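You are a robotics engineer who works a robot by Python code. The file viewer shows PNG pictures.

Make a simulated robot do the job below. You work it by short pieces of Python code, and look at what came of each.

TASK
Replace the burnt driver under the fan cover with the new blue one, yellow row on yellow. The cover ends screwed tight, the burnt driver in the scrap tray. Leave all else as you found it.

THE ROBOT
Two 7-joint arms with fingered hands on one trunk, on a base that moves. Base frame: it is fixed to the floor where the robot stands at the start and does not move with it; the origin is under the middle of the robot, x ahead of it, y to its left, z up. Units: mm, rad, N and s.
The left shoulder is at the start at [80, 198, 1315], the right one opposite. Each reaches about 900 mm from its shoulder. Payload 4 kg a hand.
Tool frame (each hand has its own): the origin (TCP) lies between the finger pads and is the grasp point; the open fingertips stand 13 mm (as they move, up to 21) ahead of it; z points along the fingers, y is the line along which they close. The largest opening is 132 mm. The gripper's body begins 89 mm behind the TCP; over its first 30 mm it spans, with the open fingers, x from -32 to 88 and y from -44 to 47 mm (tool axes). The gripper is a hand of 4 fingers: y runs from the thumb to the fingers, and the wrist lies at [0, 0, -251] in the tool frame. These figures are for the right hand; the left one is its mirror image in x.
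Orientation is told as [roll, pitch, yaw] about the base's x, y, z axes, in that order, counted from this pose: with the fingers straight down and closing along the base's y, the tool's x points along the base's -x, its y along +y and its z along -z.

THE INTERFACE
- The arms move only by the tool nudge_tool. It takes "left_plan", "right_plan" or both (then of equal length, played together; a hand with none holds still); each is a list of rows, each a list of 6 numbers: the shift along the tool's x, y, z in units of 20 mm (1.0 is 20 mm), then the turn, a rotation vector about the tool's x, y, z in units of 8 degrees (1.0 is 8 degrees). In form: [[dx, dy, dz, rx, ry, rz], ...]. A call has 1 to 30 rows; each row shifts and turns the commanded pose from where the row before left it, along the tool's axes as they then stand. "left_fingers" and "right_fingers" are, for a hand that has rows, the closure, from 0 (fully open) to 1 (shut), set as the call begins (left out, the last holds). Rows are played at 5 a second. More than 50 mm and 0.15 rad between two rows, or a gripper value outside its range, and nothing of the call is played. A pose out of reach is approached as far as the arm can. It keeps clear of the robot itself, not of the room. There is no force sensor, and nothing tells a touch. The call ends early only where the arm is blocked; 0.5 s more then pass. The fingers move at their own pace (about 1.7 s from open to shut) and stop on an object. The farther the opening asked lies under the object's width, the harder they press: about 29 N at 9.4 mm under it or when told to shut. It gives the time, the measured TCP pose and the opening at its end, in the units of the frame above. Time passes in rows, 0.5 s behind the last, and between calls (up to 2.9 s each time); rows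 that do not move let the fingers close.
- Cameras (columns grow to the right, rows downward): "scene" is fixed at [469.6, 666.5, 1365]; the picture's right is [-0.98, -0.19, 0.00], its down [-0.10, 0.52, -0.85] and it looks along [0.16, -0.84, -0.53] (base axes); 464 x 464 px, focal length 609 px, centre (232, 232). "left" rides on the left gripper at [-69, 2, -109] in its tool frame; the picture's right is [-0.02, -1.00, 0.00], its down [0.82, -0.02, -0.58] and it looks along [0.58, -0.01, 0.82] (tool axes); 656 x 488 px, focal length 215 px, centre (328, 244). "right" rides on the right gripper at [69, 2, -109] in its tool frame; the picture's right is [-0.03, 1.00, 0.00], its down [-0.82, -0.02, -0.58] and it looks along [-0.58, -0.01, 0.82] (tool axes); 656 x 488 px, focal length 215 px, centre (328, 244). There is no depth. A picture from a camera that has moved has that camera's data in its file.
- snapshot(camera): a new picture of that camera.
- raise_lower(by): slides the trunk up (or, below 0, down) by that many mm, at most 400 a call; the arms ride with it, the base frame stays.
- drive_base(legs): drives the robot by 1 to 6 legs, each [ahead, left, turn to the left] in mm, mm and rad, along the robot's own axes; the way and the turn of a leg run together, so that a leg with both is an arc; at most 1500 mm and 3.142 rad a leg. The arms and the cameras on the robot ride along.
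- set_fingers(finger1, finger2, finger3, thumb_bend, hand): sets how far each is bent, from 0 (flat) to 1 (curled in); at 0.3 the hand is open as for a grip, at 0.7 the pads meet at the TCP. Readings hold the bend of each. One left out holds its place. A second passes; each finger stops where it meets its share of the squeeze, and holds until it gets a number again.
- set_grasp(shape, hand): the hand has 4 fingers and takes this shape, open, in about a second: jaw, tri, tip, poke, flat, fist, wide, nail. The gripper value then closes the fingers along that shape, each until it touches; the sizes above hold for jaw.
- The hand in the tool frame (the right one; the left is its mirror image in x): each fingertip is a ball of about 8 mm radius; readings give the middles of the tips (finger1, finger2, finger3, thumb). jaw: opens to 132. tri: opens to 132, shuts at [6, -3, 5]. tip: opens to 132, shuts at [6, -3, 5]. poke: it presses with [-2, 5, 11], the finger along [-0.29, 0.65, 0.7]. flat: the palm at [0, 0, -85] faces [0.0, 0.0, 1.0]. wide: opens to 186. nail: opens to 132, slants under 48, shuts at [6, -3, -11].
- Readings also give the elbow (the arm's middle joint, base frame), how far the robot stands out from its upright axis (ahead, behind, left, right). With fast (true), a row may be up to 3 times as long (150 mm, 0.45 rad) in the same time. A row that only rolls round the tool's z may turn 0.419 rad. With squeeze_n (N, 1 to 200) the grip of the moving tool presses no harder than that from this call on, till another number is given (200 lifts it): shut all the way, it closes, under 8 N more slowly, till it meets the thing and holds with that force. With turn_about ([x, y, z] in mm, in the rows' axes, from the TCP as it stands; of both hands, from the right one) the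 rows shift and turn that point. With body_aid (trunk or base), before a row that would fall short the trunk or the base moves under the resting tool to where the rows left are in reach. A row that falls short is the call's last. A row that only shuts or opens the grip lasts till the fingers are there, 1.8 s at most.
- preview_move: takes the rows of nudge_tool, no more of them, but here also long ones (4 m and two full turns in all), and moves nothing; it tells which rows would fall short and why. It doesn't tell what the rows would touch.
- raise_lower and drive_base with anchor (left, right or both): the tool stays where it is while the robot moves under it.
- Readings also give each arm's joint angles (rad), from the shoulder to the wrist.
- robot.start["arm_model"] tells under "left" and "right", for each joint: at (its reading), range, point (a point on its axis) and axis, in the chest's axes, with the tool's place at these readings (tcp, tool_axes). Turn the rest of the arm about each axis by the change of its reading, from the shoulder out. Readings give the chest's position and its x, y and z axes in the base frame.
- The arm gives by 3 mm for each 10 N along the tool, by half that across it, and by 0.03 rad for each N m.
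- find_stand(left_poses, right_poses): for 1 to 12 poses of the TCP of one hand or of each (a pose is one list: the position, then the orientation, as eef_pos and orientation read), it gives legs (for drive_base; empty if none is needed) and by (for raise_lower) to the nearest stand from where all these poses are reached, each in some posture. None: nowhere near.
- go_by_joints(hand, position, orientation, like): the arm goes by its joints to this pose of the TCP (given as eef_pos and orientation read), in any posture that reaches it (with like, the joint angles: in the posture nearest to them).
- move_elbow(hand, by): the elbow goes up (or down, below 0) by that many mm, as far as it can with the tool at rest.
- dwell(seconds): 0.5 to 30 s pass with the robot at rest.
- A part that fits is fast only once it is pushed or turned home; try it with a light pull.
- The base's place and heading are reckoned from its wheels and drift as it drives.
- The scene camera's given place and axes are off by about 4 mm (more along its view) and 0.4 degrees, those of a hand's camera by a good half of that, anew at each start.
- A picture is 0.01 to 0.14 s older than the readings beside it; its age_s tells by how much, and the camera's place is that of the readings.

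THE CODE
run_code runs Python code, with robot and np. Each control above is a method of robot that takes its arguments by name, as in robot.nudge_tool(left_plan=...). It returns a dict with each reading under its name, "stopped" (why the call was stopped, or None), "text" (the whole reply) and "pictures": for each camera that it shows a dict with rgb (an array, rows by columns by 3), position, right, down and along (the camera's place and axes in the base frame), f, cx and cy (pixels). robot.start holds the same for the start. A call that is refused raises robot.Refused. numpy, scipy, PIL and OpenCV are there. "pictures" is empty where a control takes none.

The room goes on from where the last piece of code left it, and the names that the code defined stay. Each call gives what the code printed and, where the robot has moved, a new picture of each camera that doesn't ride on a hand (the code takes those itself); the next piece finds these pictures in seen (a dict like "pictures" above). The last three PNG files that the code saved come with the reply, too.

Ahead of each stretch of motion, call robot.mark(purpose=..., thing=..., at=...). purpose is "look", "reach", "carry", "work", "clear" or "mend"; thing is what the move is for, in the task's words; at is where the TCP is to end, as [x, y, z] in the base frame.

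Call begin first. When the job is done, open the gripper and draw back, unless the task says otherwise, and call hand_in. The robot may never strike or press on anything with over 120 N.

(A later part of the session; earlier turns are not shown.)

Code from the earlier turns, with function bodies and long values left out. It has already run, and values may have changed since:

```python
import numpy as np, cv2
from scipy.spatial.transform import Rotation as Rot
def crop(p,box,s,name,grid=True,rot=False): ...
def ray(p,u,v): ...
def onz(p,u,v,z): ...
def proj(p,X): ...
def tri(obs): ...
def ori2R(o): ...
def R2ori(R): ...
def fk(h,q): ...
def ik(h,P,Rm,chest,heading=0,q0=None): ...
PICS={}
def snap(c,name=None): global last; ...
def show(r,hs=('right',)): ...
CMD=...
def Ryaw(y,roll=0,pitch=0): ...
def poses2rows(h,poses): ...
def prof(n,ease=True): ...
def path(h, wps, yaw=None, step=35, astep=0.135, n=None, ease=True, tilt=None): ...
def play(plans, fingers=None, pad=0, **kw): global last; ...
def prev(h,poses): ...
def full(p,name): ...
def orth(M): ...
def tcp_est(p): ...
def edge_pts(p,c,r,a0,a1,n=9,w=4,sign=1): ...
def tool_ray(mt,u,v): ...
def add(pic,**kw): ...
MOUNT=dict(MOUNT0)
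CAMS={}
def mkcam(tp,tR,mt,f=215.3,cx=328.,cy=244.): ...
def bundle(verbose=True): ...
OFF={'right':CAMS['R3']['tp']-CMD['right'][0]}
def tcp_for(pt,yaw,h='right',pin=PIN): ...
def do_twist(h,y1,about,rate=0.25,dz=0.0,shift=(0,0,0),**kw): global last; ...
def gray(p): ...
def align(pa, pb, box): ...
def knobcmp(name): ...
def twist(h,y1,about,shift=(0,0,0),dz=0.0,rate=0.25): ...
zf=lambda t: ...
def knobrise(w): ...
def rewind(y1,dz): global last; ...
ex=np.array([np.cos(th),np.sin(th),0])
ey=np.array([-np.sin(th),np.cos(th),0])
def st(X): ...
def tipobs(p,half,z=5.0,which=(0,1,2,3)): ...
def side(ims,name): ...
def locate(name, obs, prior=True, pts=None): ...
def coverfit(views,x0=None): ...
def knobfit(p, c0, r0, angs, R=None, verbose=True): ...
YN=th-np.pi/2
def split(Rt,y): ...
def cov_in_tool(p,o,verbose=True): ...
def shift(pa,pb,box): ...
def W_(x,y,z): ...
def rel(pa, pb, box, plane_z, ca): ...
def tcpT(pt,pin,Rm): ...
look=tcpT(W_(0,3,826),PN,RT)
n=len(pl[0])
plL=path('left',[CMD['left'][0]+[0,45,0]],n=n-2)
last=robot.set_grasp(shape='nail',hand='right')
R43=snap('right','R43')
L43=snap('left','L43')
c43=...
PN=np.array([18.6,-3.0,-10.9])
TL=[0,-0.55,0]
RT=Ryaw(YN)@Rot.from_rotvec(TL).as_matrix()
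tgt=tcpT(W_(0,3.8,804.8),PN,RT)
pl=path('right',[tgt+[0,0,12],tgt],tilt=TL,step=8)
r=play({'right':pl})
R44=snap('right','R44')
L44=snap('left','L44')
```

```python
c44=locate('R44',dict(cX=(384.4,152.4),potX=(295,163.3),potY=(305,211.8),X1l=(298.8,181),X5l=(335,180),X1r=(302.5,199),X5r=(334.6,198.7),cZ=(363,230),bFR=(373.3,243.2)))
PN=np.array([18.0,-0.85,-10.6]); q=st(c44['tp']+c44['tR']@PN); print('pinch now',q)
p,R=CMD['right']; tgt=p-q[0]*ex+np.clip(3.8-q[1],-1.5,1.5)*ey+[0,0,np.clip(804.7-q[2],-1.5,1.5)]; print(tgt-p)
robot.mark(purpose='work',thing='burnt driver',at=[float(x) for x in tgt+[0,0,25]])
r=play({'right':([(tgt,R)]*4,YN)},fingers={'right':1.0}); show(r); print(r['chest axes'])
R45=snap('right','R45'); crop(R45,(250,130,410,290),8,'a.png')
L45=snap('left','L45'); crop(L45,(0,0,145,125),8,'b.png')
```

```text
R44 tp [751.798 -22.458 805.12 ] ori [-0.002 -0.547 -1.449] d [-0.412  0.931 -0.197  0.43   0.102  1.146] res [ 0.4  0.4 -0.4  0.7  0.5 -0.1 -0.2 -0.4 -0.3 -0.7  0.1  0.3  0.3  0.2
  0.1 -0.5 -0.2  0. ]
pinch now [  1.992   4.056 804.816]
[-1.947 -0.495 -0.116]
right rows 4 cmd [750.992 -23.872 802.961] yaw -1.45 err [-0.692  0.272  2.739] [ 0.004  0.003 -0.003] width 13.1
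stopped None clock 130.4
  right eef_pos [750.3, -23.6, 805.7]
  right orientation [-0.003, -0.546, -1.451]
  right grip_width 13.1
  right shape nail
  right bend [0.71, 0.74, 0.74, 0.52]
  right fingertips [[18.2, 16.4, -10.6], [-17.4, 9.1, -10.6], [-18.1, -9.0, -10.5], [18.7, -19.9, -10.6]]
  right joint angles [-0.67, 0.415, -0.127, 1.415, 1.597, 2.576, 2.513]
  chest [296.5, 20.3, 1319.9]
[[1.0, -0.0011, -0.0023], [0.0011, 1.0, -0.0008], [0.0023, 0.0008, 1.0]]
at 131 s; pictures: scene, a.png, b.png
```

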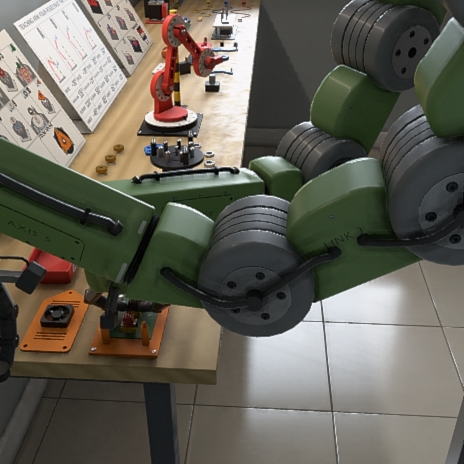

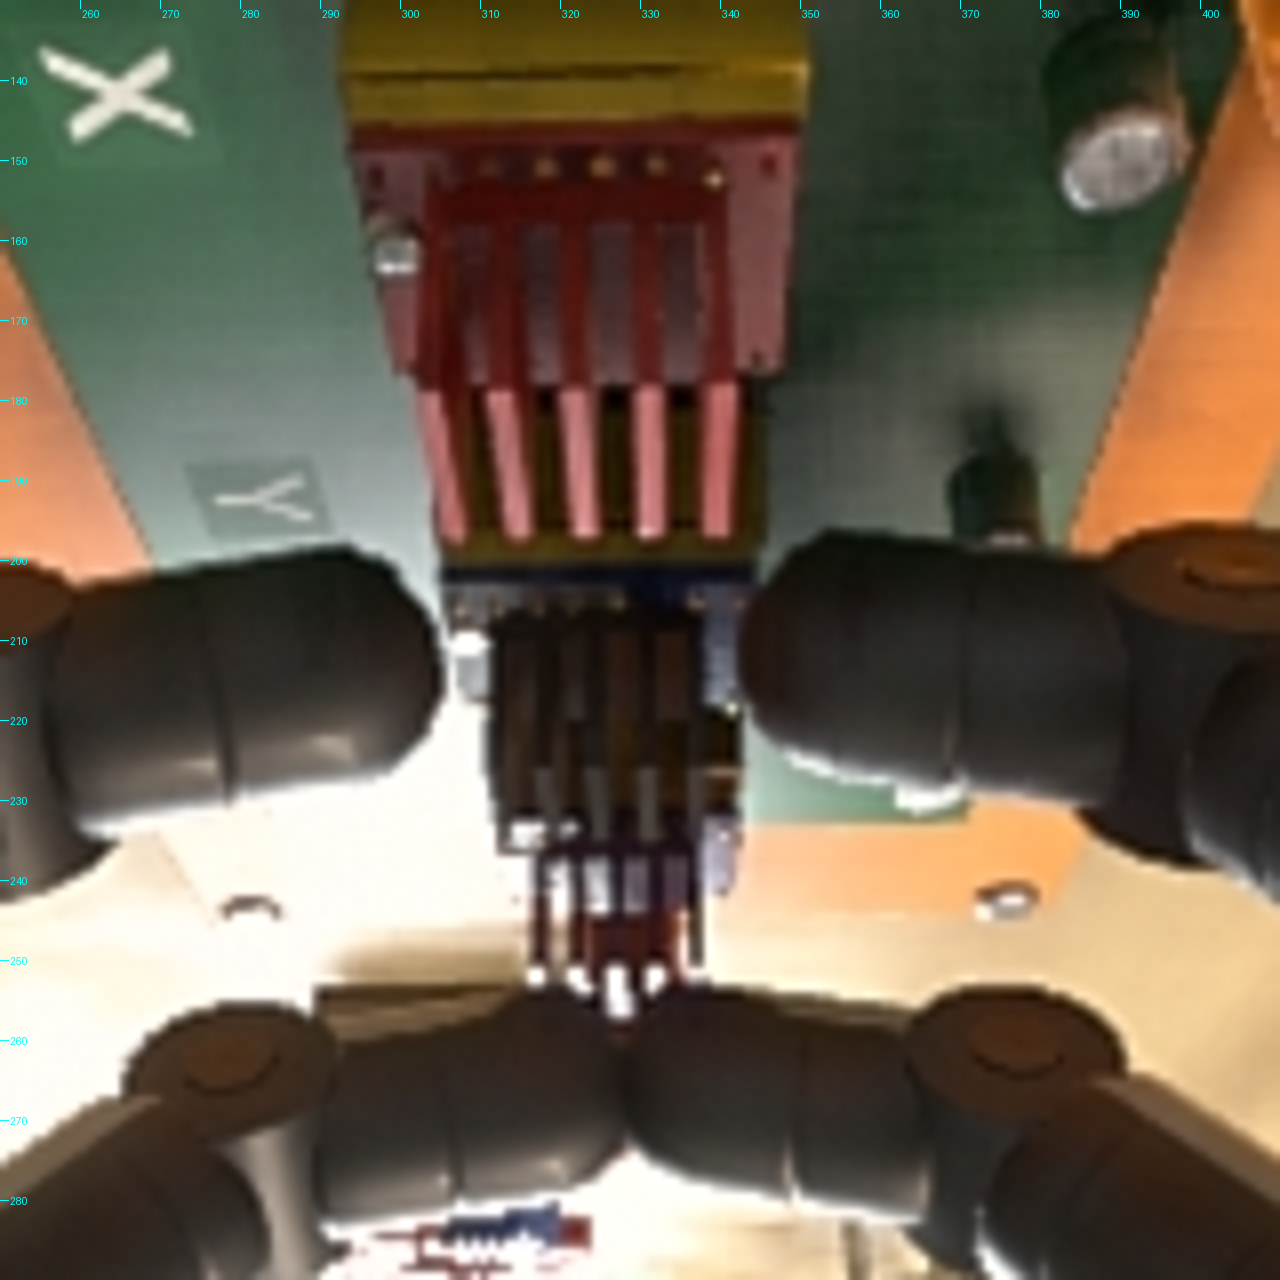

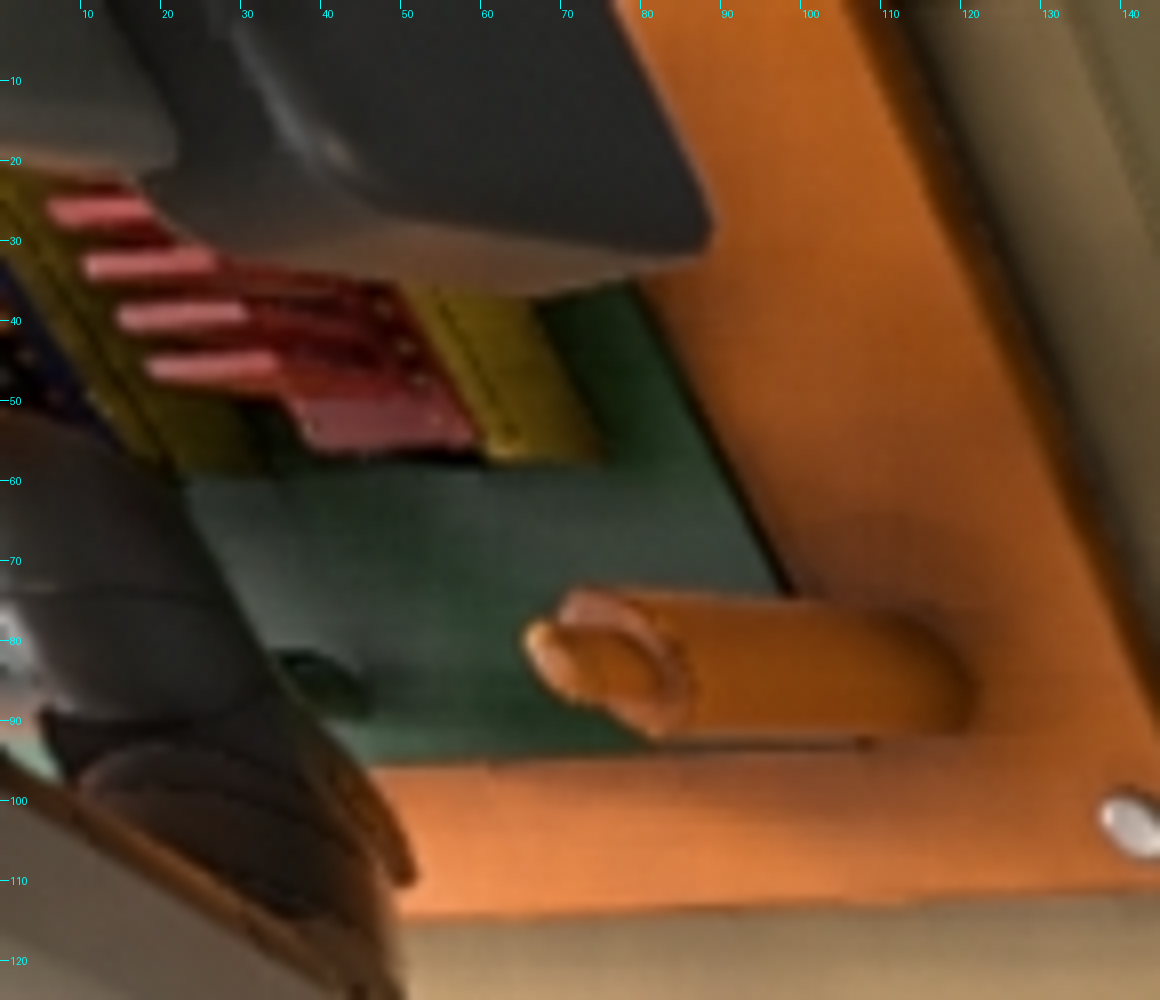

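```python
R46=snap('right','R46'); crop(R46,(280,170,380,280),11,'a.png')
print(robot.preview_move(right_plan=[[0.]*6])['text'])
print(rel(R45,R46,(230,20,420,110),787,c44))
```

```text
every row is in reach
right fingertips at the last pose, as now bent (base frame): [[761.0, -2.0, 805.0], [757.0, -33.0, 824.0], [745.0, -34.0, 824.0], [732.0, -5.0, 805.0]]
[ 0.131 -0.034  0.101]
at 131 s; pictures: scene, a.png
```

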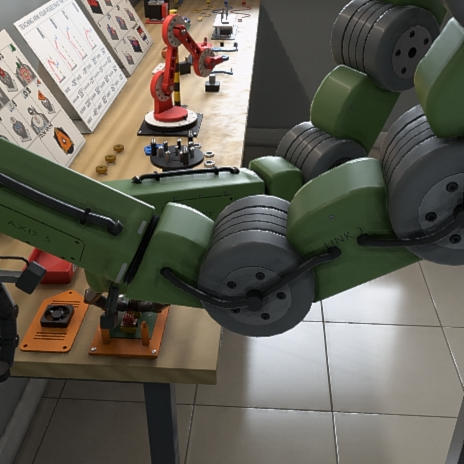

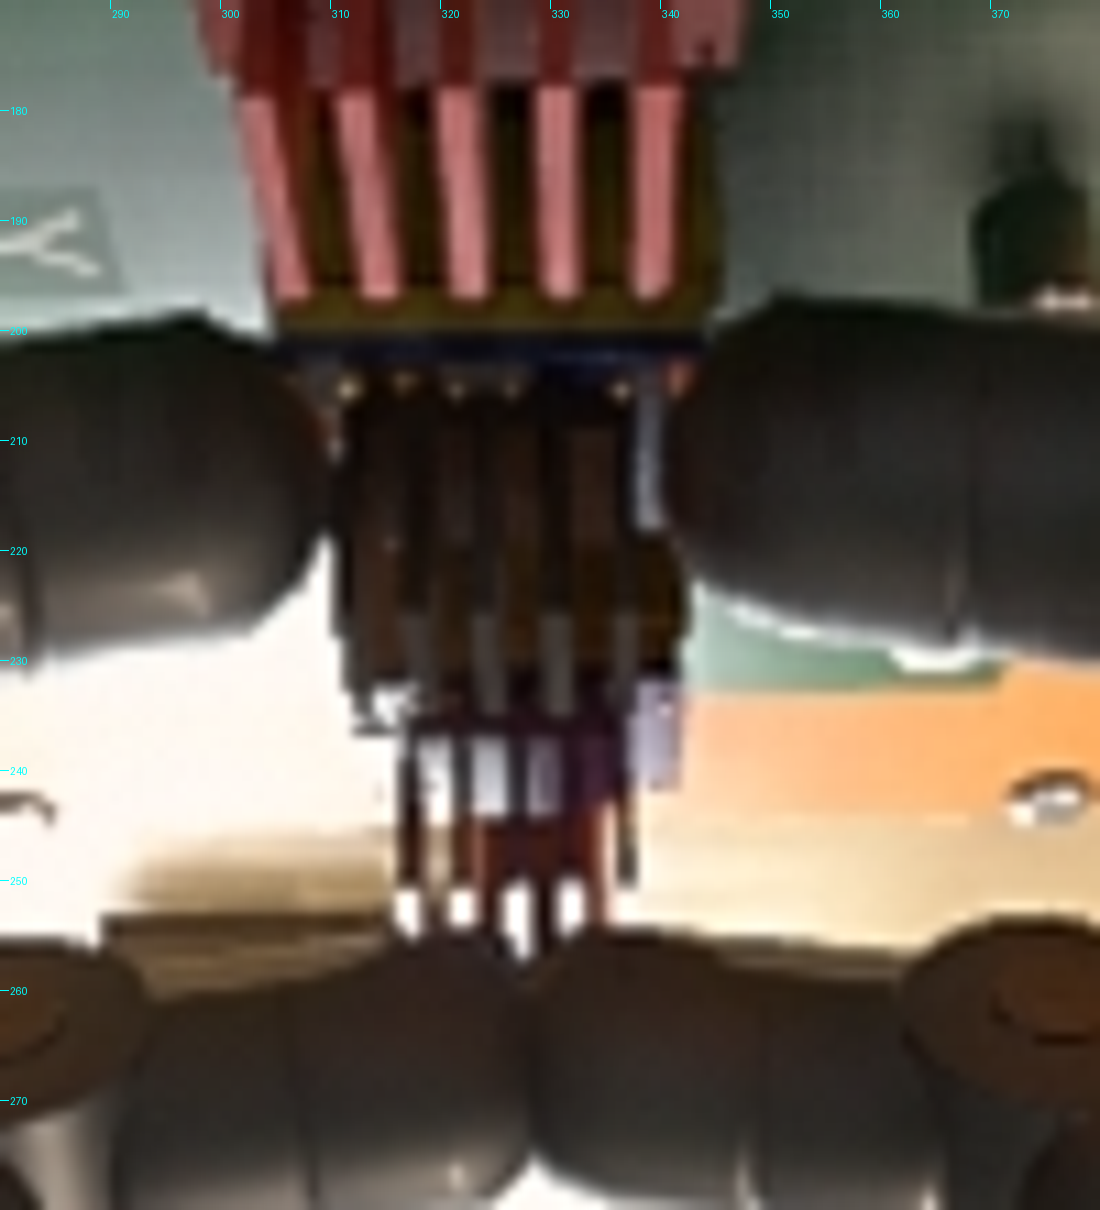

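```python
p,R=CMD['right']; P0=p.copy()
r=play({'right':([(p+[0,0,z],R) for z in (2.5,5.5,8)],YN)}); show(r); print(r['chest axes'])
R47=snap('right','R47'); crop(R47,(250,130,410,290),8,'a.png')
print('hand moved',rel(R46,R47,(230,20,420,110),787,c44))
L47=snap('left','L47'); crop(L47,(0,0,145,125),8,'b.png')
```

```text
right rows 3 cmd [750.992 -23.872 810.961] yaw -1.45 err [-2.392 -0.828 -0.361] [ 0.002  0.001 -0.002] width 6.5
stopped None clock 131.9
  right eef_pos [748.6, -24.7, 810.6]
  right orientation [-0.001, -0.548, -1.451]
  right grip_width 6.5
  right shape nail
  right bend [0.72, 0.76, 0.76, 0.56]
  right fingertips [[18.8, 12.5, -10.3], [-17.9, 5.1, -12.0], [-18.2, -5.3, -12.2], [20.5, -15.9, -9.5]]
  right joint angles [-0.672, 0.405, -0.113, 1.435, 1.555, 2.62, 2.468]
  chest [297.3, 20.6, 1321.3]
[[1.0, -0.0011, -0.0031], [0.0011, 1.0, -0.0011], [0.0031, 0.0011, 1.0]]
Traceback (most recent call last):
  File "code70", line 5, in <module>
    print('hand moved',rel(R46,R47,(230,20,420,110),787,c44))
                       ~~~^^^^^^^^^^^^^^^^^^^^^^^^^^^^^^^^^^
  File "code61", line 9, in rel
    W=align(pa,pb,box); us=np.array([[u,v] for u in np.linspace(box[0],box[2],4) for v in np.linspace(box[1],box[3],4)])
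  File "code24", line 10, in align
    _,W=cv2.findTransformECC(hp(a)[y0:y1,x0:x1],hp(b),W,cv2.MOTION_HOMOGRAPHY,(3,200,1e-7),None,1)
        ~~~~~~~~~~~~~~~~~~~~^^^^^^^^^^^^^^^^^^^^^^^^^^^^^^^^^^^^^^^^^^^^^^^^^^^^^^^^^^^^^^^^^^^^^^
cv2.error: OpenCV(4.12.0) /io/opencv/modules/video/src/ecc.cpp:589: error: (-7:Iterations do not converge) The algorithm stopped before its convergence. The correlation is going to be minimized. Images may be uncorrelated or non-overlapped in function 'findTransformECC'
at 132 s; pictures: scene, a.png
```

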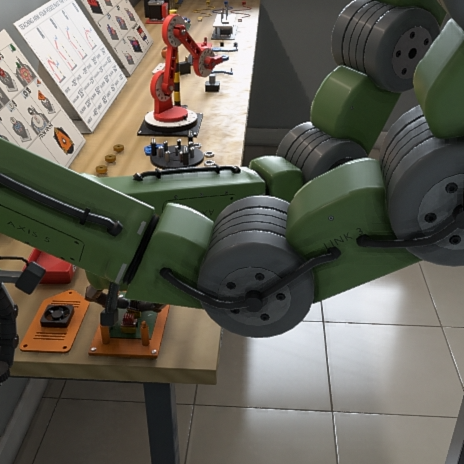

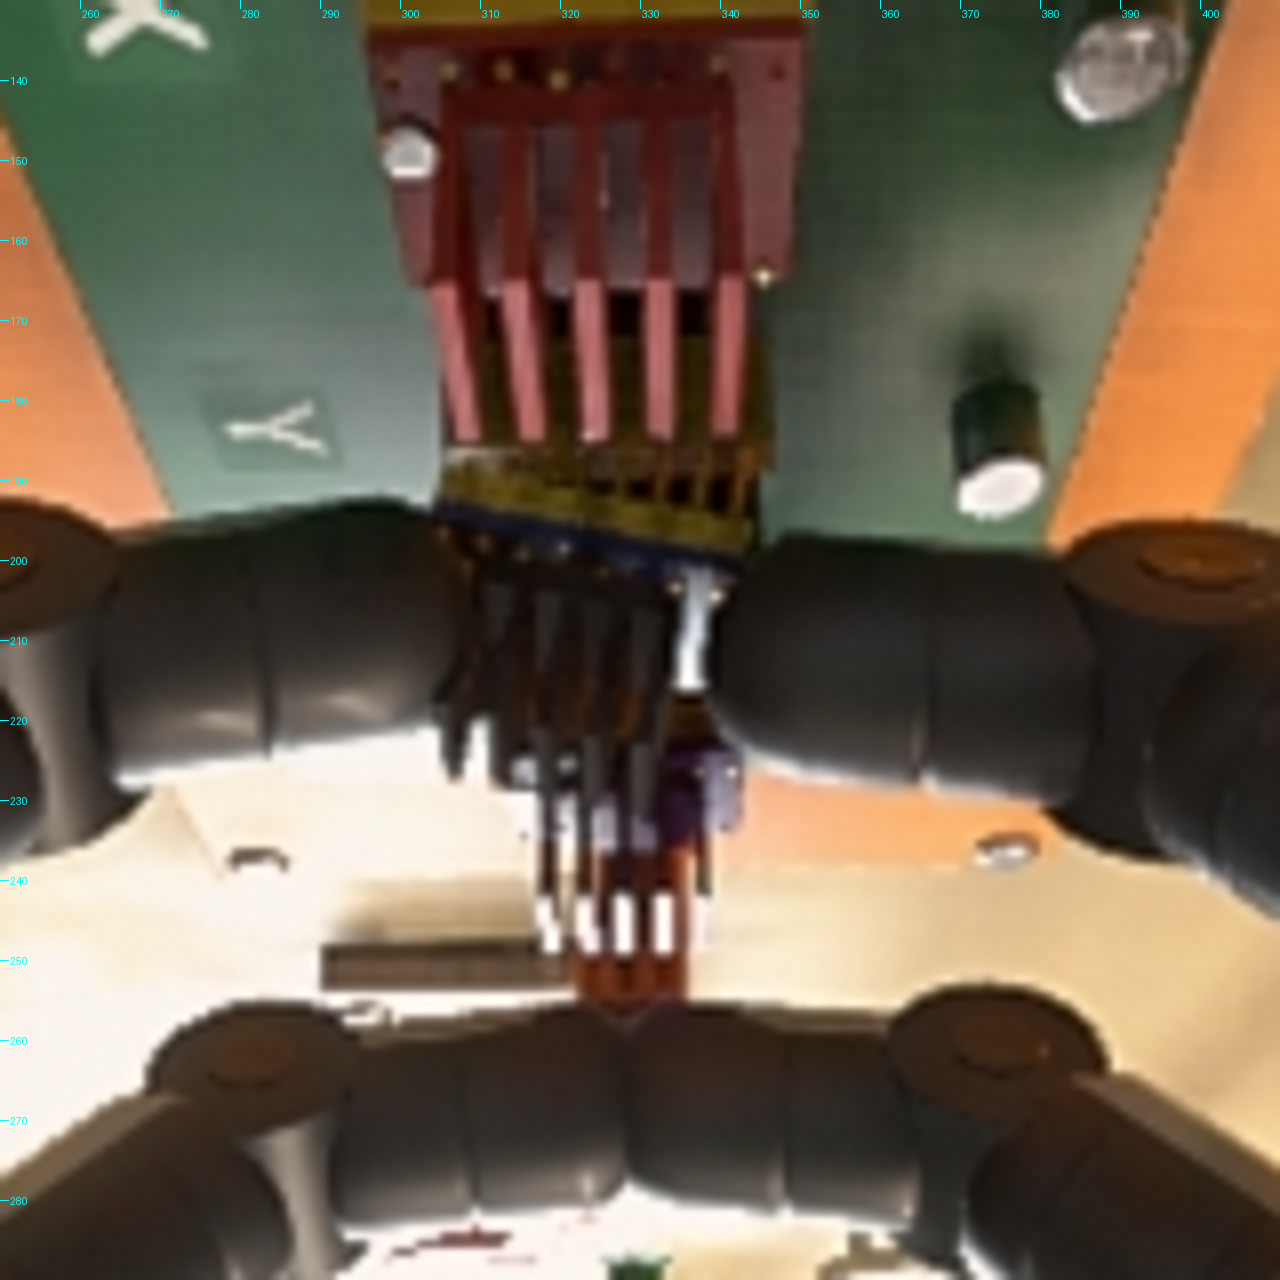

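```python
p,R=CMD['right']; piv=p+R@PN
poses=[]
for a,z in ((0.06,0.8),(0.12,2.0),(0.15,4.5),(0.15,8),(0.15,13),(0.15,19)):
    Q=Rot.from_rotvec(ey*a).as_matrix()@R; poses.append((piv+[0,0,z]-Q@PN,Q))
prev('right',poses)
r=play({'right':(poses,YN)}); show(r); print(r['chest axes'])
R48=snap('right','R48'); crop(R48,(250,100,410,260),8,'a.png')
L48=snap('left','L48'); crop(L48,(0,0,145,125),8,'b.png')
```

```text
every row is in reach
right fingertips at the last pose, as now bent (base frame): [[760.0, -2.0, 830.0], [759.0, -33.0, 850.0], [749.0, -34.0, 852.0], [731.0, -4.0, 831.0]]
right rows 6 cmd [751.038 -23.866 829.83 ] yaw -1.45 err [-1.138  0.466  2.17 ] [ 0.001 -0.005 -0.002] width 2.8
stopped None clock 133.6
  right eef_pos [749.9, -23.4, 832.0]
  right orientation [-0.17, -0.543, -1.363]
  right grip_width 2.8
  right shape nail
  right bend [0.74, 0.76, 0.76, 0.9]
  right fingertips [[18.7, 10.5, -12.1], [-18.3, 5.7, -10.3], [-18.7, -4.8, -10.7], [17.6, -11.4, -13.2]]
  right joint angles [-0.637, 0.351, 0.206, 1.15, 1.358, 2.885, 2.149]
  chest [297.5, 19.6, 1320.3]
[[1.0, -0.0011, -0.0022], [0.0011, 1.0, -0.0007], [0.0022, 0.0007, 1.0]]
at 134 s; pictures: scene, a.png, b.png
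```

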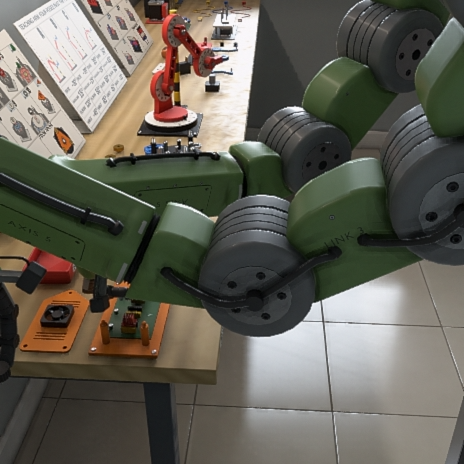

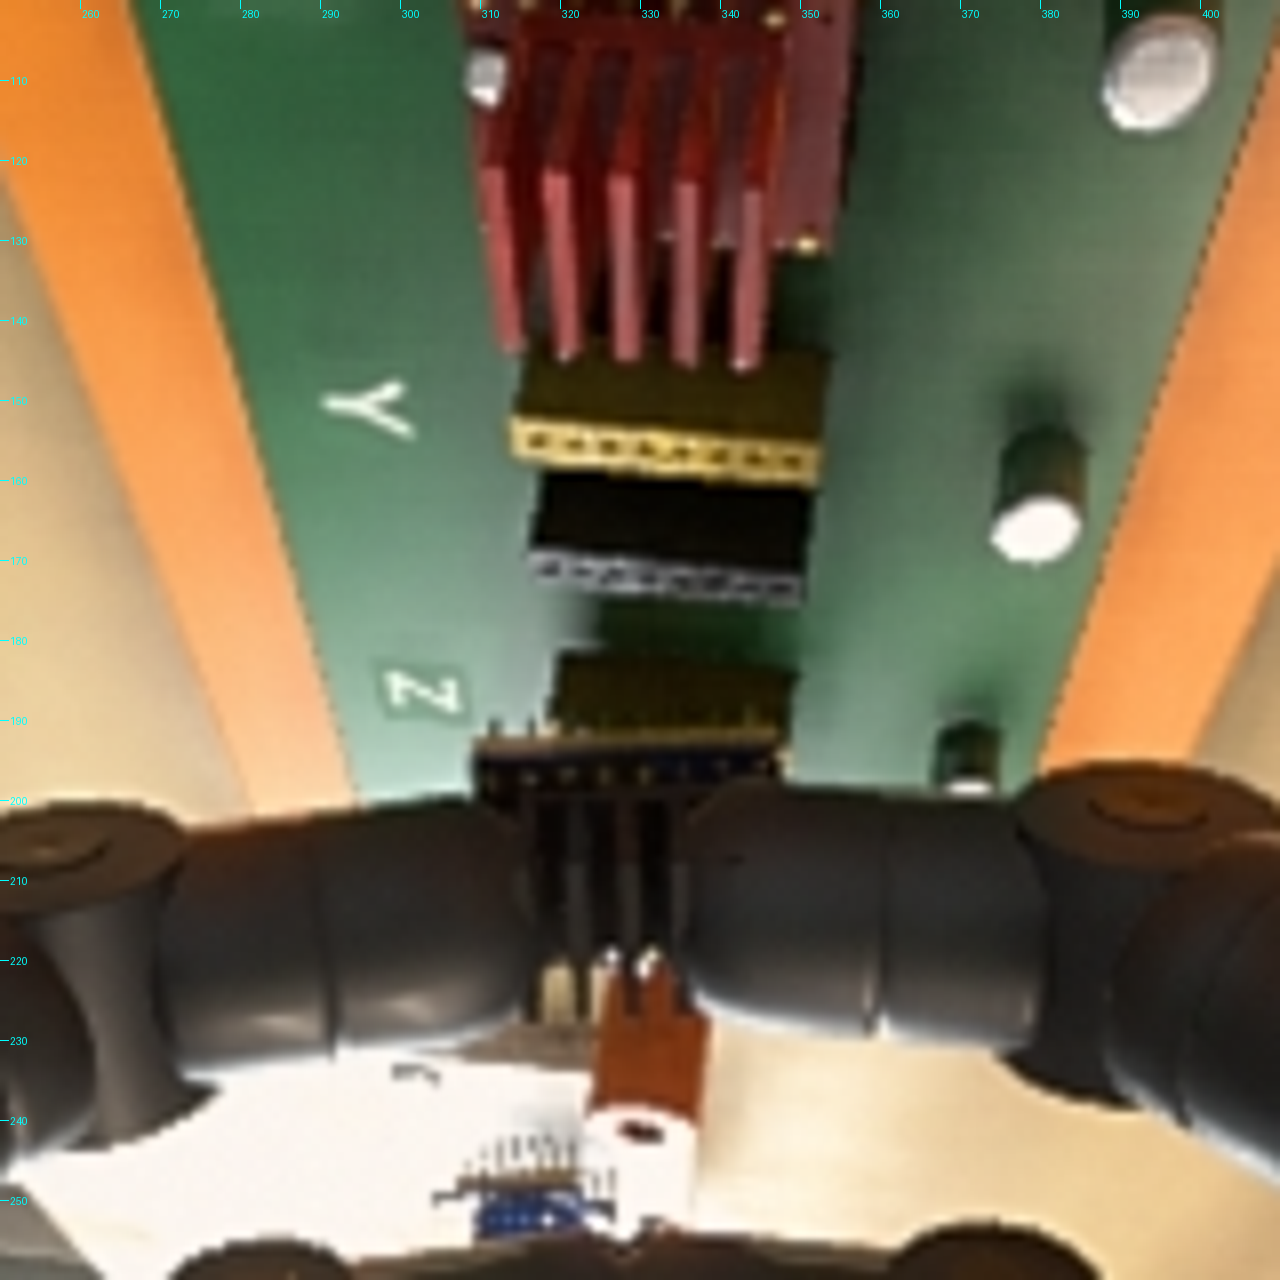

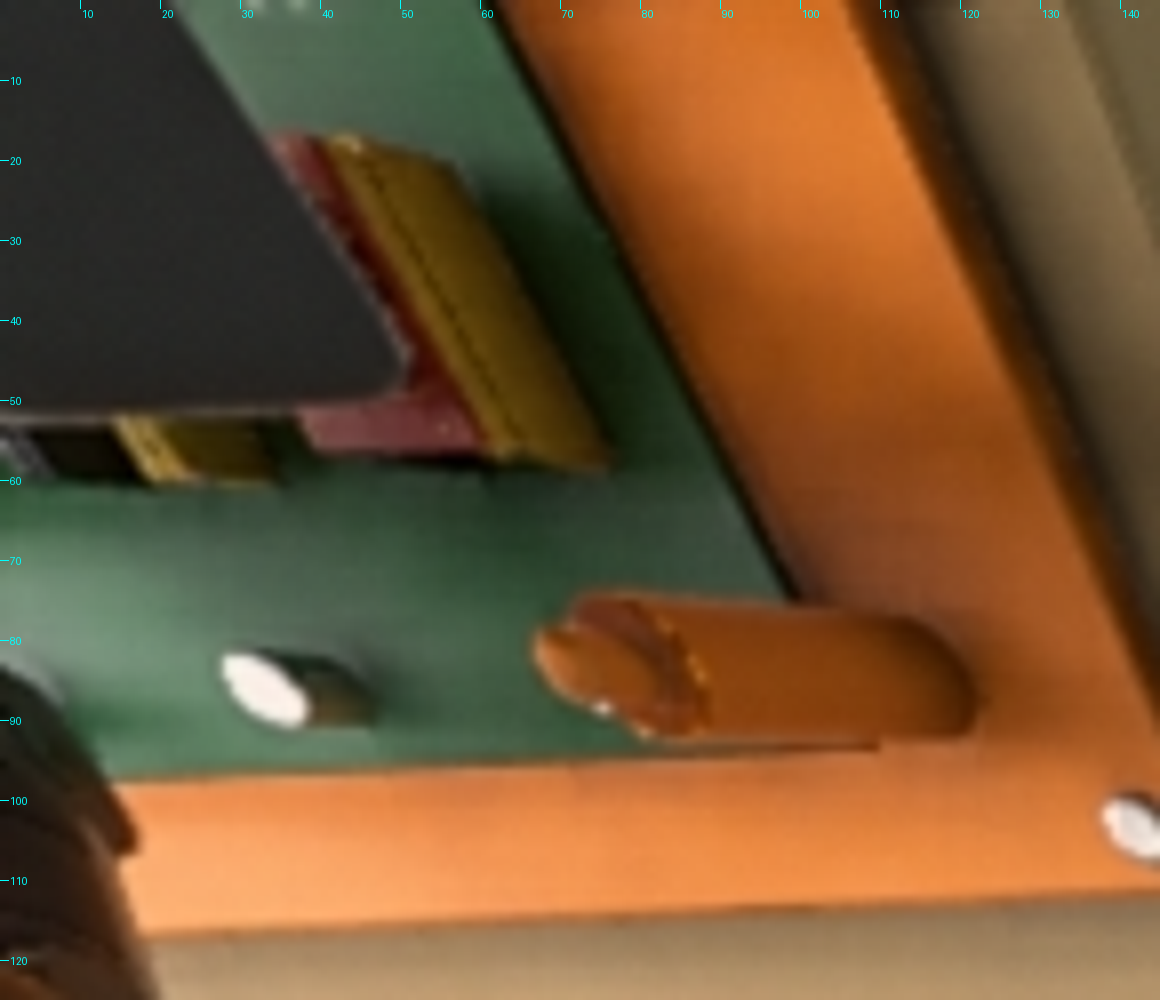

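```python
import time
pS=snap('scene','S40'); pR=snap('right','R40'); pL=snap('left','L40')
from PIL import Image
Image.fromarray(pS['rgb']).resize((1160,1160),Image.BICUBIC).save('s.png')
Image.fromarray(pR['rgb']).resize((1312,976),Image.BICUBIC).save('r.png')
print(MOUNT); print(list(CAMS.keys()))
print(pR['tips'], last['right_arm_joints'] if 'right_arm_joints' in last else list(last.keys()))
```

```text
{'right': (array([  69.159,    1.625, -110.192]), array([[-0.026, -0.816, -0.577],
       [ 1.   , -0.022, -0.014],
       [-0.001, -0.577,  0.817]])), 'left': (array([ -66.672,    4.215, -106.632]), array([[-0.024,  0.816,  0.578],
       [-1.   , -0.02 , -0.014],
       [-0.   , -0.578,  0.816]]))}
['L1', 'R1', 'R3', 'S0', 'R5', 'L21', 'R21', 'L24', 'L22', 'L25', 'L29', 'R29', 'L35', 'R34', 'R35', 'R36', 'R43', 'R44']
[[ 18.7  10.5 -12.1]
 [-18.3   5.7 -10.3]
 [-18.7  -4.8 -10.7]
 [ 17.6 -11.4 -13.2]] ['stopped', 'text', 'clock', 'left_eef_pos', 'left_orientation', 'left_grip_width', 'left_shape', 'left_bend', 'left_fingertips', 'left_joint angles', 'left_elbow', 'right_eef_pos', 'right_orientation', 'right_grip_width', 'right_shape', 'right_bend', 'right_fingertips', 'right_joint angles', 'right_elbow', "right joints allow a turn about the tool's z of", 'trunk travel left (down, up)', 'robot x, y, heading', 'stands out', 'chest position', 'chest axes', 'pictures']
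at 134 s; pictures: s.png, r.png
```

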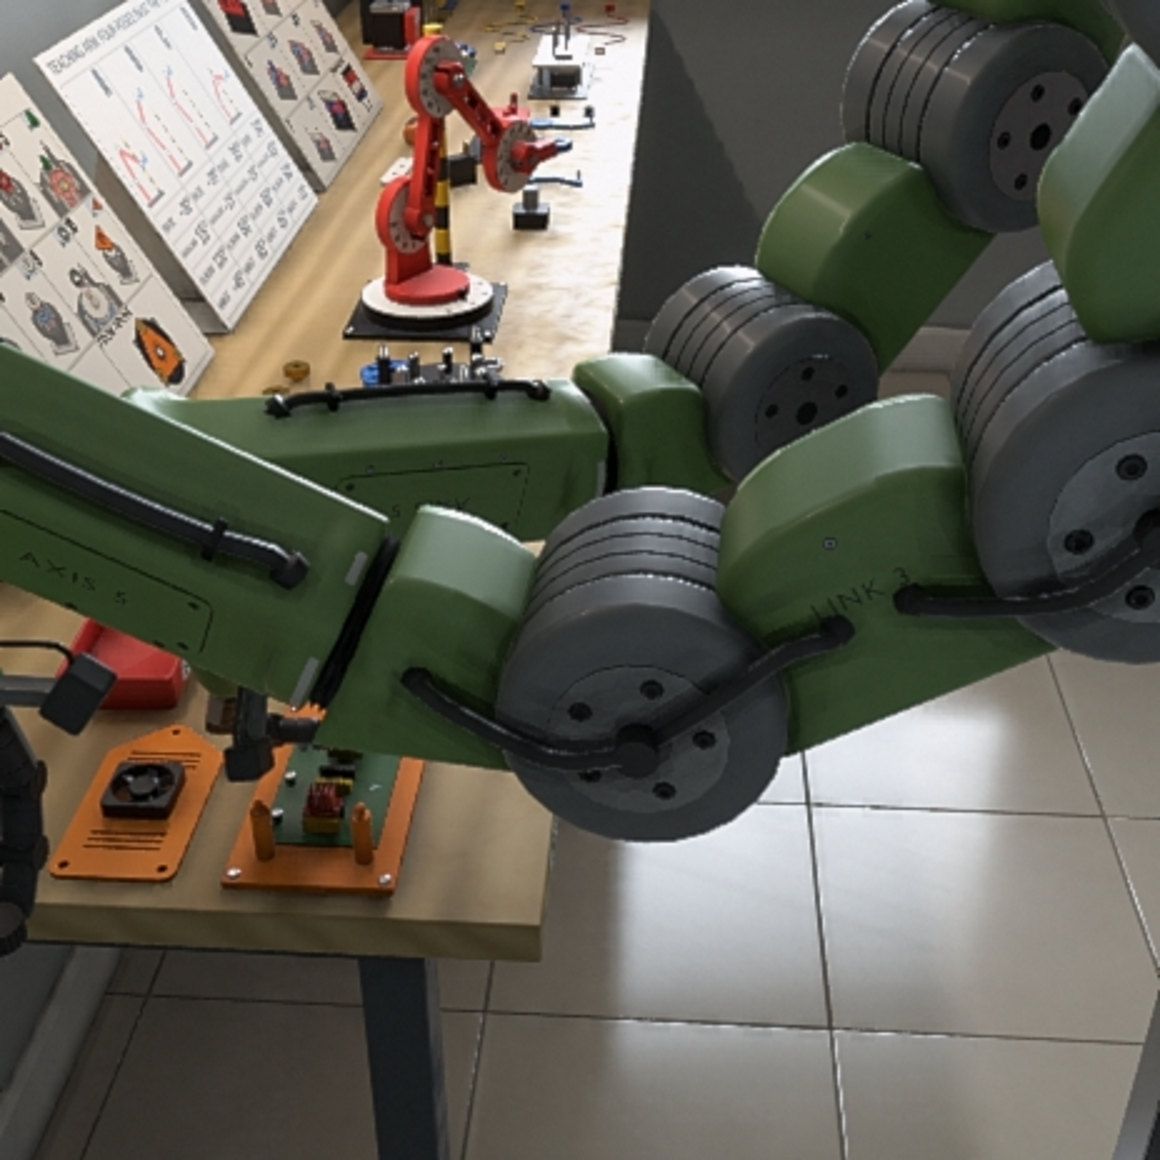

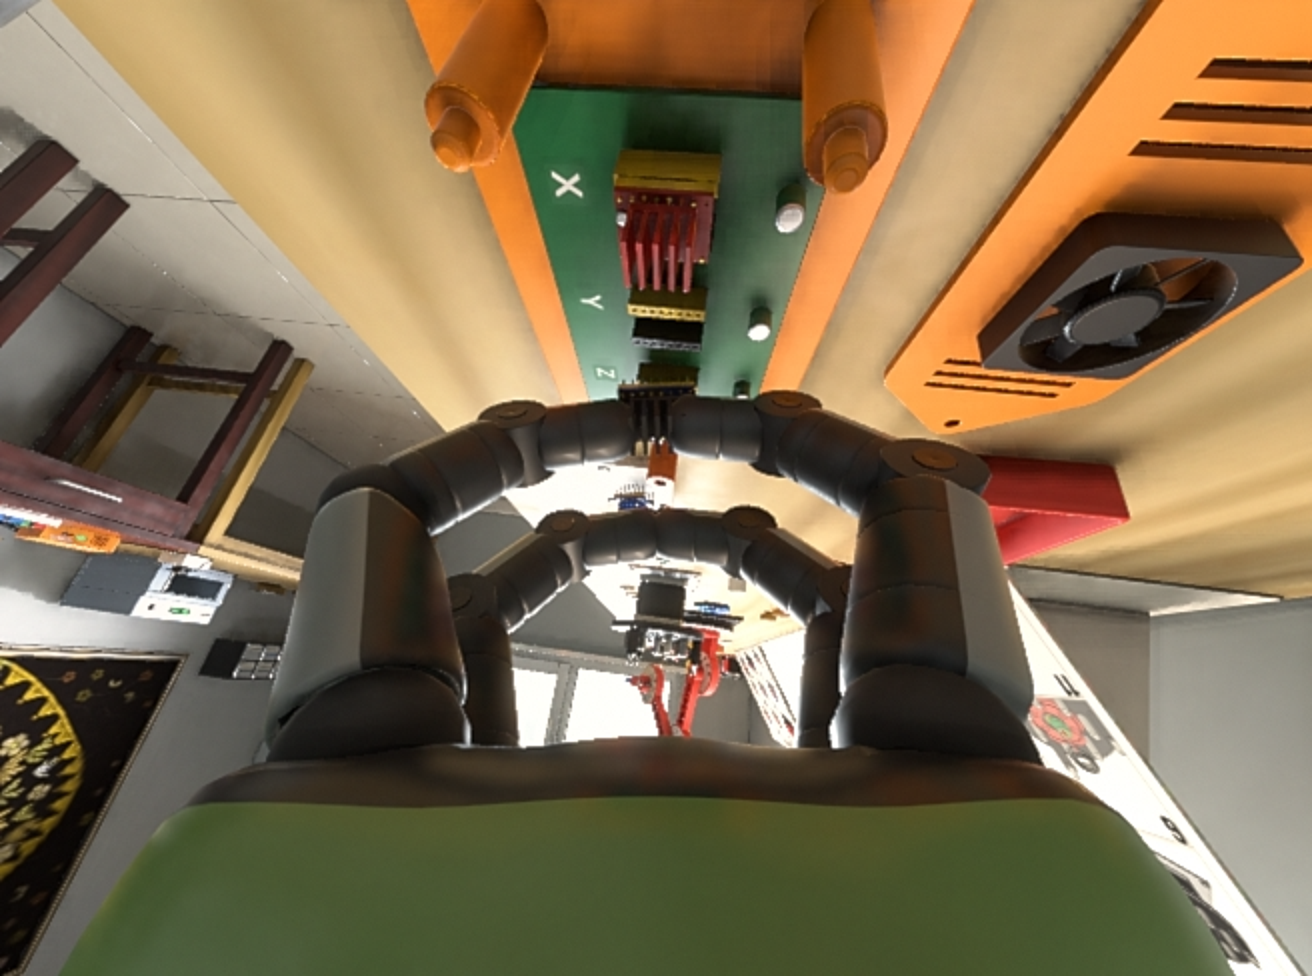

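```python
a=crop(pR,(285,165,375,245),10,'a.png')
print([ (k,PICS[k]['cam']) for k in PICS])
for k in ['R29','R34','R21','R1','R3','R5']:
    if k in CAMS: print(k,CAMS[k]['tp'],R2ori(CAMS[k]['tR']))
Image.fromarray(PICS['R1']['rgb']).resize((1312,976),Image.BICUBIC).save('b.png')
Image.fromarray(PICS['R34']['rgb']).resize((1312,976),Image.BICUBIC).save('c.png')
```

```text
[('R1', 'right'), ('L1', 'left'), ('R2', 'right'), ('R3', 'right'), ('L3', 'left'), ('S0', 'scene'), ('R4', 'right'), ('R5', 'right'), ('L5', 'left'), ('R6', 'right'), ('L6', 'left'), ('R7', 'right'), ('R8', 'right'), ('L8', 'left'), ('R9', 'right'), ('L9', 'left'), ('L10', 'left'), ('R10', 'right'), ('R11', 'right'), ('L11', 'left'), ('R12', 'right'), ('L12', 'left'), ('L13', 'left'), ('R13', 'right'), ('R14', 'right'), ('L14', 'left'), ('L15', 'left'), ('R15', 'right'), ('R16', 'right'), ('L16', 'left'), ('L17', 'left'), ('R17', 'right'), ('R18', 'right'), ('L18', 'left'), ('R19', 'right'), ('L19', 'left'), ('L20', 'left'), ('R20', 'right'), ('L21', 'left'), ('R21', 'right'), ('L22', 'left'), ('L23', 'left'), ('R23', 'right'), ('L24', 'left'), ('R24', 'right'), ('S24', 'scene'), ('L25', 'left'), ('L26', 'left'), ('L27', 'left'), ('R27', 'right'), ('S27', 'scene'), ('L28', 'left'), ('S28', 'scene'), ('R28', 'right'), ('R29', 'right'), ('L29', 'left'), ('R30', 'right'), ('L30', 'left'), ('R31', 'right'), ('R32', 'right'), ('L32', 'left'), ('R33', 'right'), ('L33', 'left'), ('R34', 'right'), ('L34', 'left'), ('R35', 'right'), ('L35', 'left'), ('R36', 'right'), ('L36', 'left'), ('R37', 'right'), ('L37', 'left'), ('R38', 'right'), ('L38', 'left'), ('R39', 'right'), ('R40', 'right'), ('L40', 'left'), ('R41', 'right'), ('L41', 'left'), ('R42', 'right'), ('L42', 'left'), ('R43', 'right'), ('L43', 'left'),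 ('R44', 'right'), ('L44', 'left'), ('R45', 'right'), ('L45', 'left'), ('R46', 'right'), ('R47', 'right'), ('R48', 'right'), ('L48', 'left'), ('S40', 'scene')]
R29 [752.677  -9.615 876.633] [-0.038  0.056 -1.512]
R34 [857.025  20.054 798.182] [ 0.003 -0.    -1.452]
R21 [ 744.843 -190.929  887.657] [-0.001  0.002  1.693]
R1 [ 650.362 -138.339  975.664] [ 0.    -0.    -0.001]
R3 [753.653 -70.787 886.736] [-0.     0.005 -1.848]
R5 [750.155 -88.603 836.495] [-0.002  0.005 -1.849]
at 134 s; pictures: a.png, b.png, c.png
```

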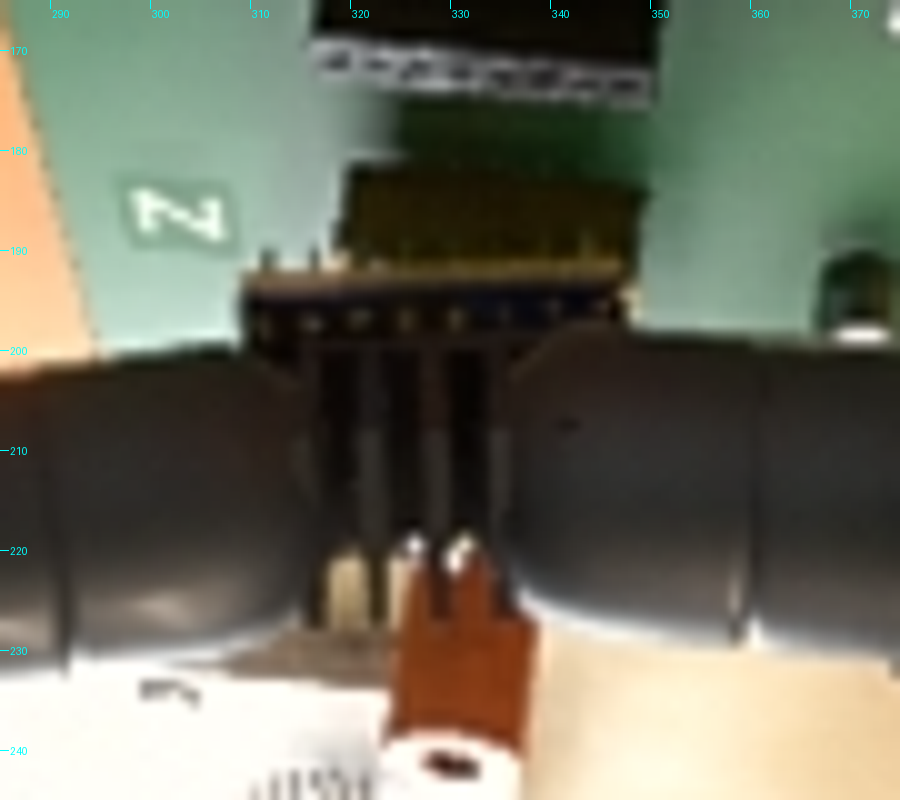

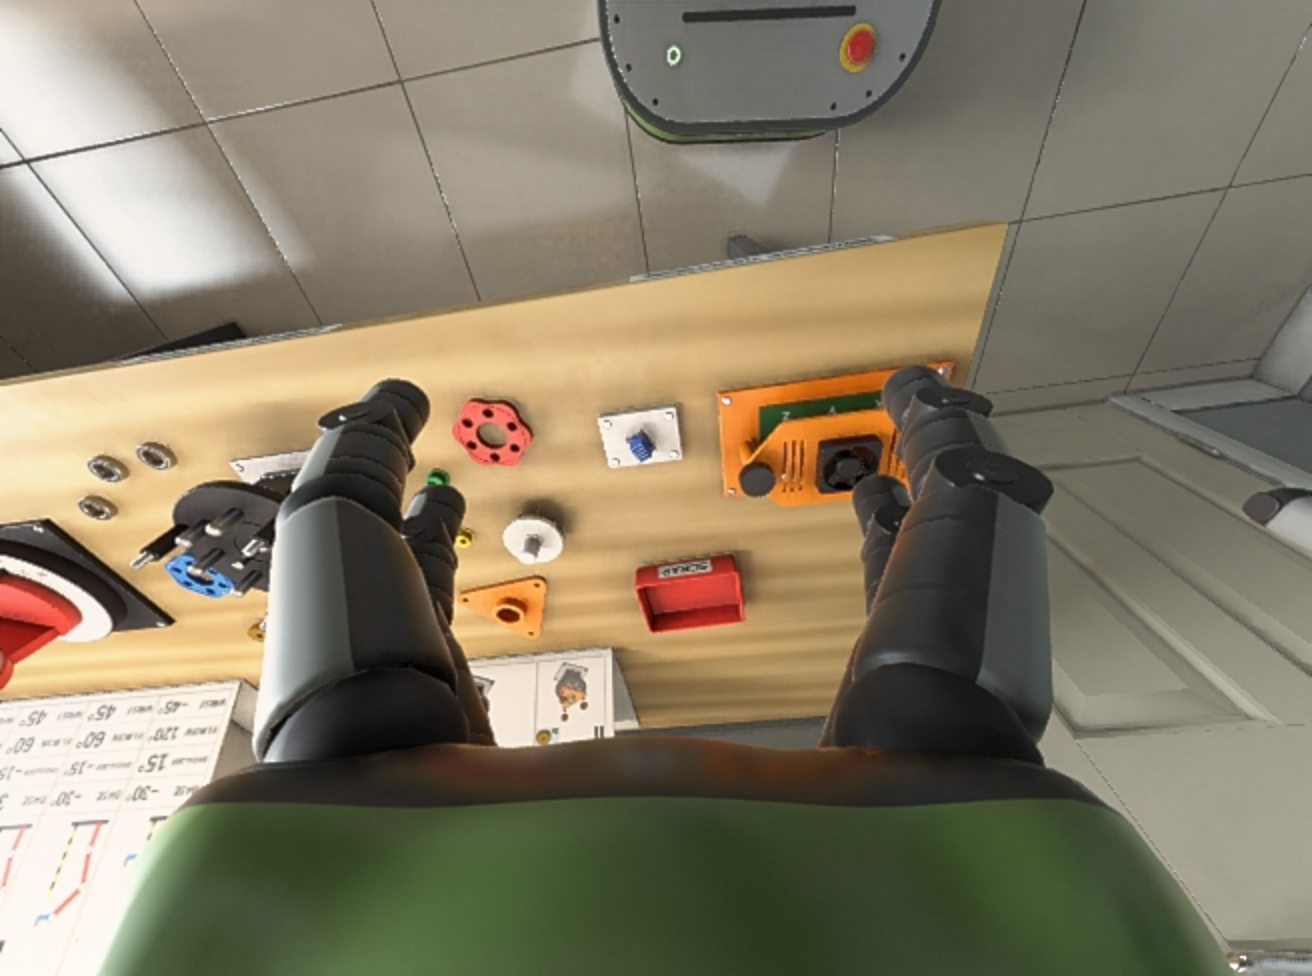

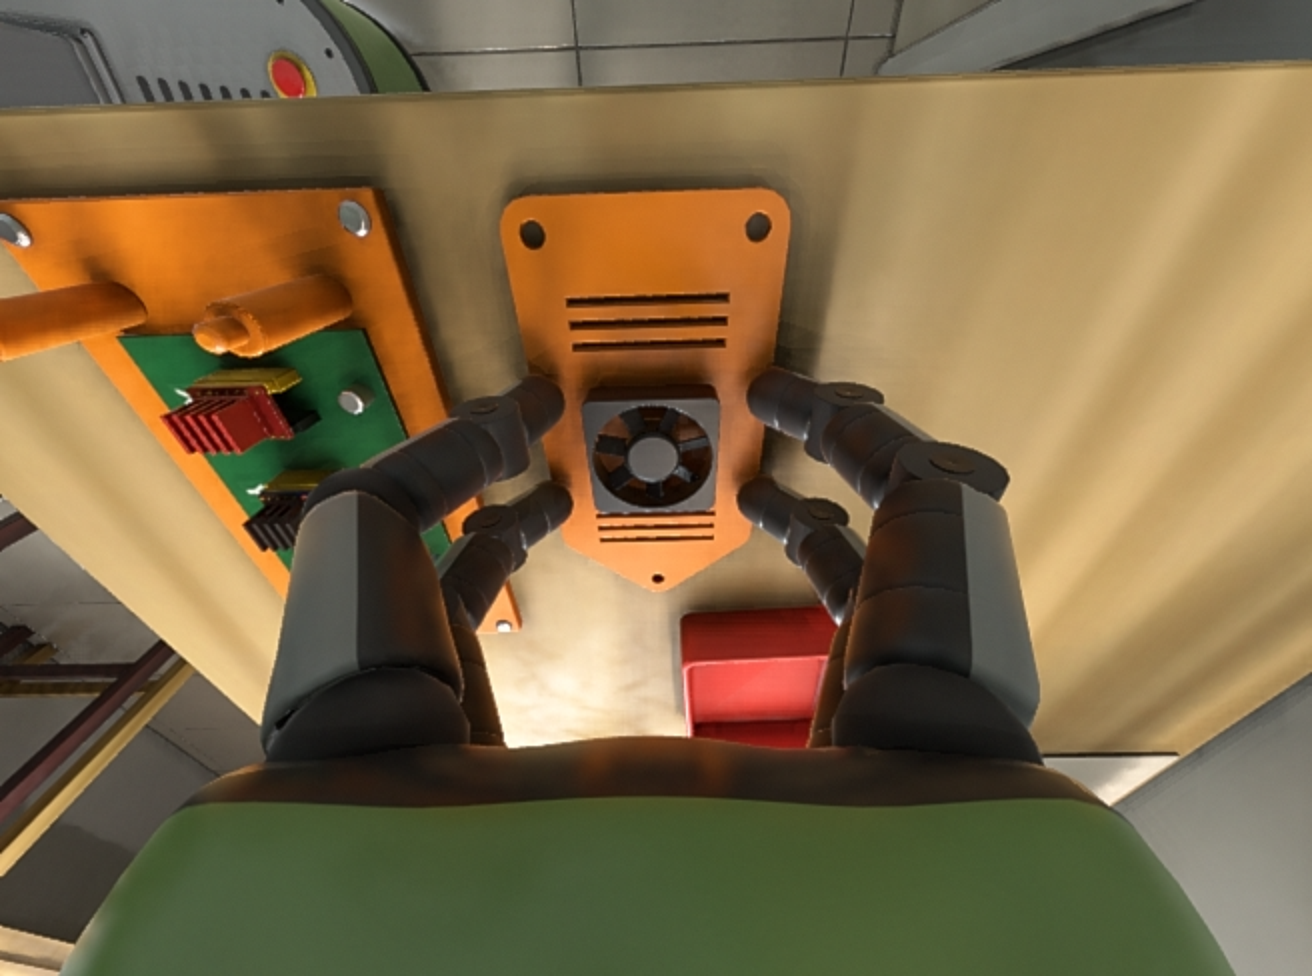

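```python
tc=W_(157,-128,0); print(tc)
tgt=np.array([tc[0]+1,tc[1]+1,822.])
pl=path('right',[(768,-28,858),(850,-80,868),(tgt[0]-6,tgt[1]+4,845),tgt],yaw=YN,step=26)
print(len(pl[0])); prev('right',pl[0])
```

```text
[ 918.265 -114.204    0.   ]
12
every row is in reach
right fingertips at the last pose, as now bent (base frame): [[926.0, -95.0, 836.0], [925.0, -131.0, 835.0], [915.0, -133.0, 835.0], [905.0, -98.0, 837.0]]
at 134 s; pictures: scene
```

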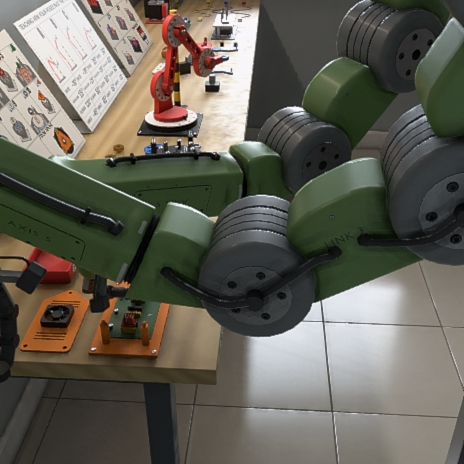

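```python
print('poster',onz(CAMS['R1'],306,324,780), onz(CAMS['R1'],236,329,780))
robot.mark(purpose='carry',thing='burnt driver',at=[float(tgt[0]),float(tgt[1]),795.])
r=play({'right':pl})
p=snap('right','R50'); Image.fromarray(p['rgb']).resize((1312,976),Image.BICUBIC).save('r.png')
crop(p,(285,165,375,245),10,'a.png'); print(p['tips'])
```

```text
poster [1027.198 -200.008  780.   ] [1042.19  -370.377  780.   ]
right rows 12 cmd [ 919.265 -113.204  822.   ] yaw -1.45 err [-0.365 -1.996  1.1  ] [ 0.003  0.004 -0.005] width 1.7
[[ 17.8   9.3 -10.7]
 [-17.5   4.6 -11. ]
 [-18.7  -4.8 -10.7]
 [ 19.1 -11.4 -11.6]]
at 136 s; pictures: scene, r.png, a.png
```

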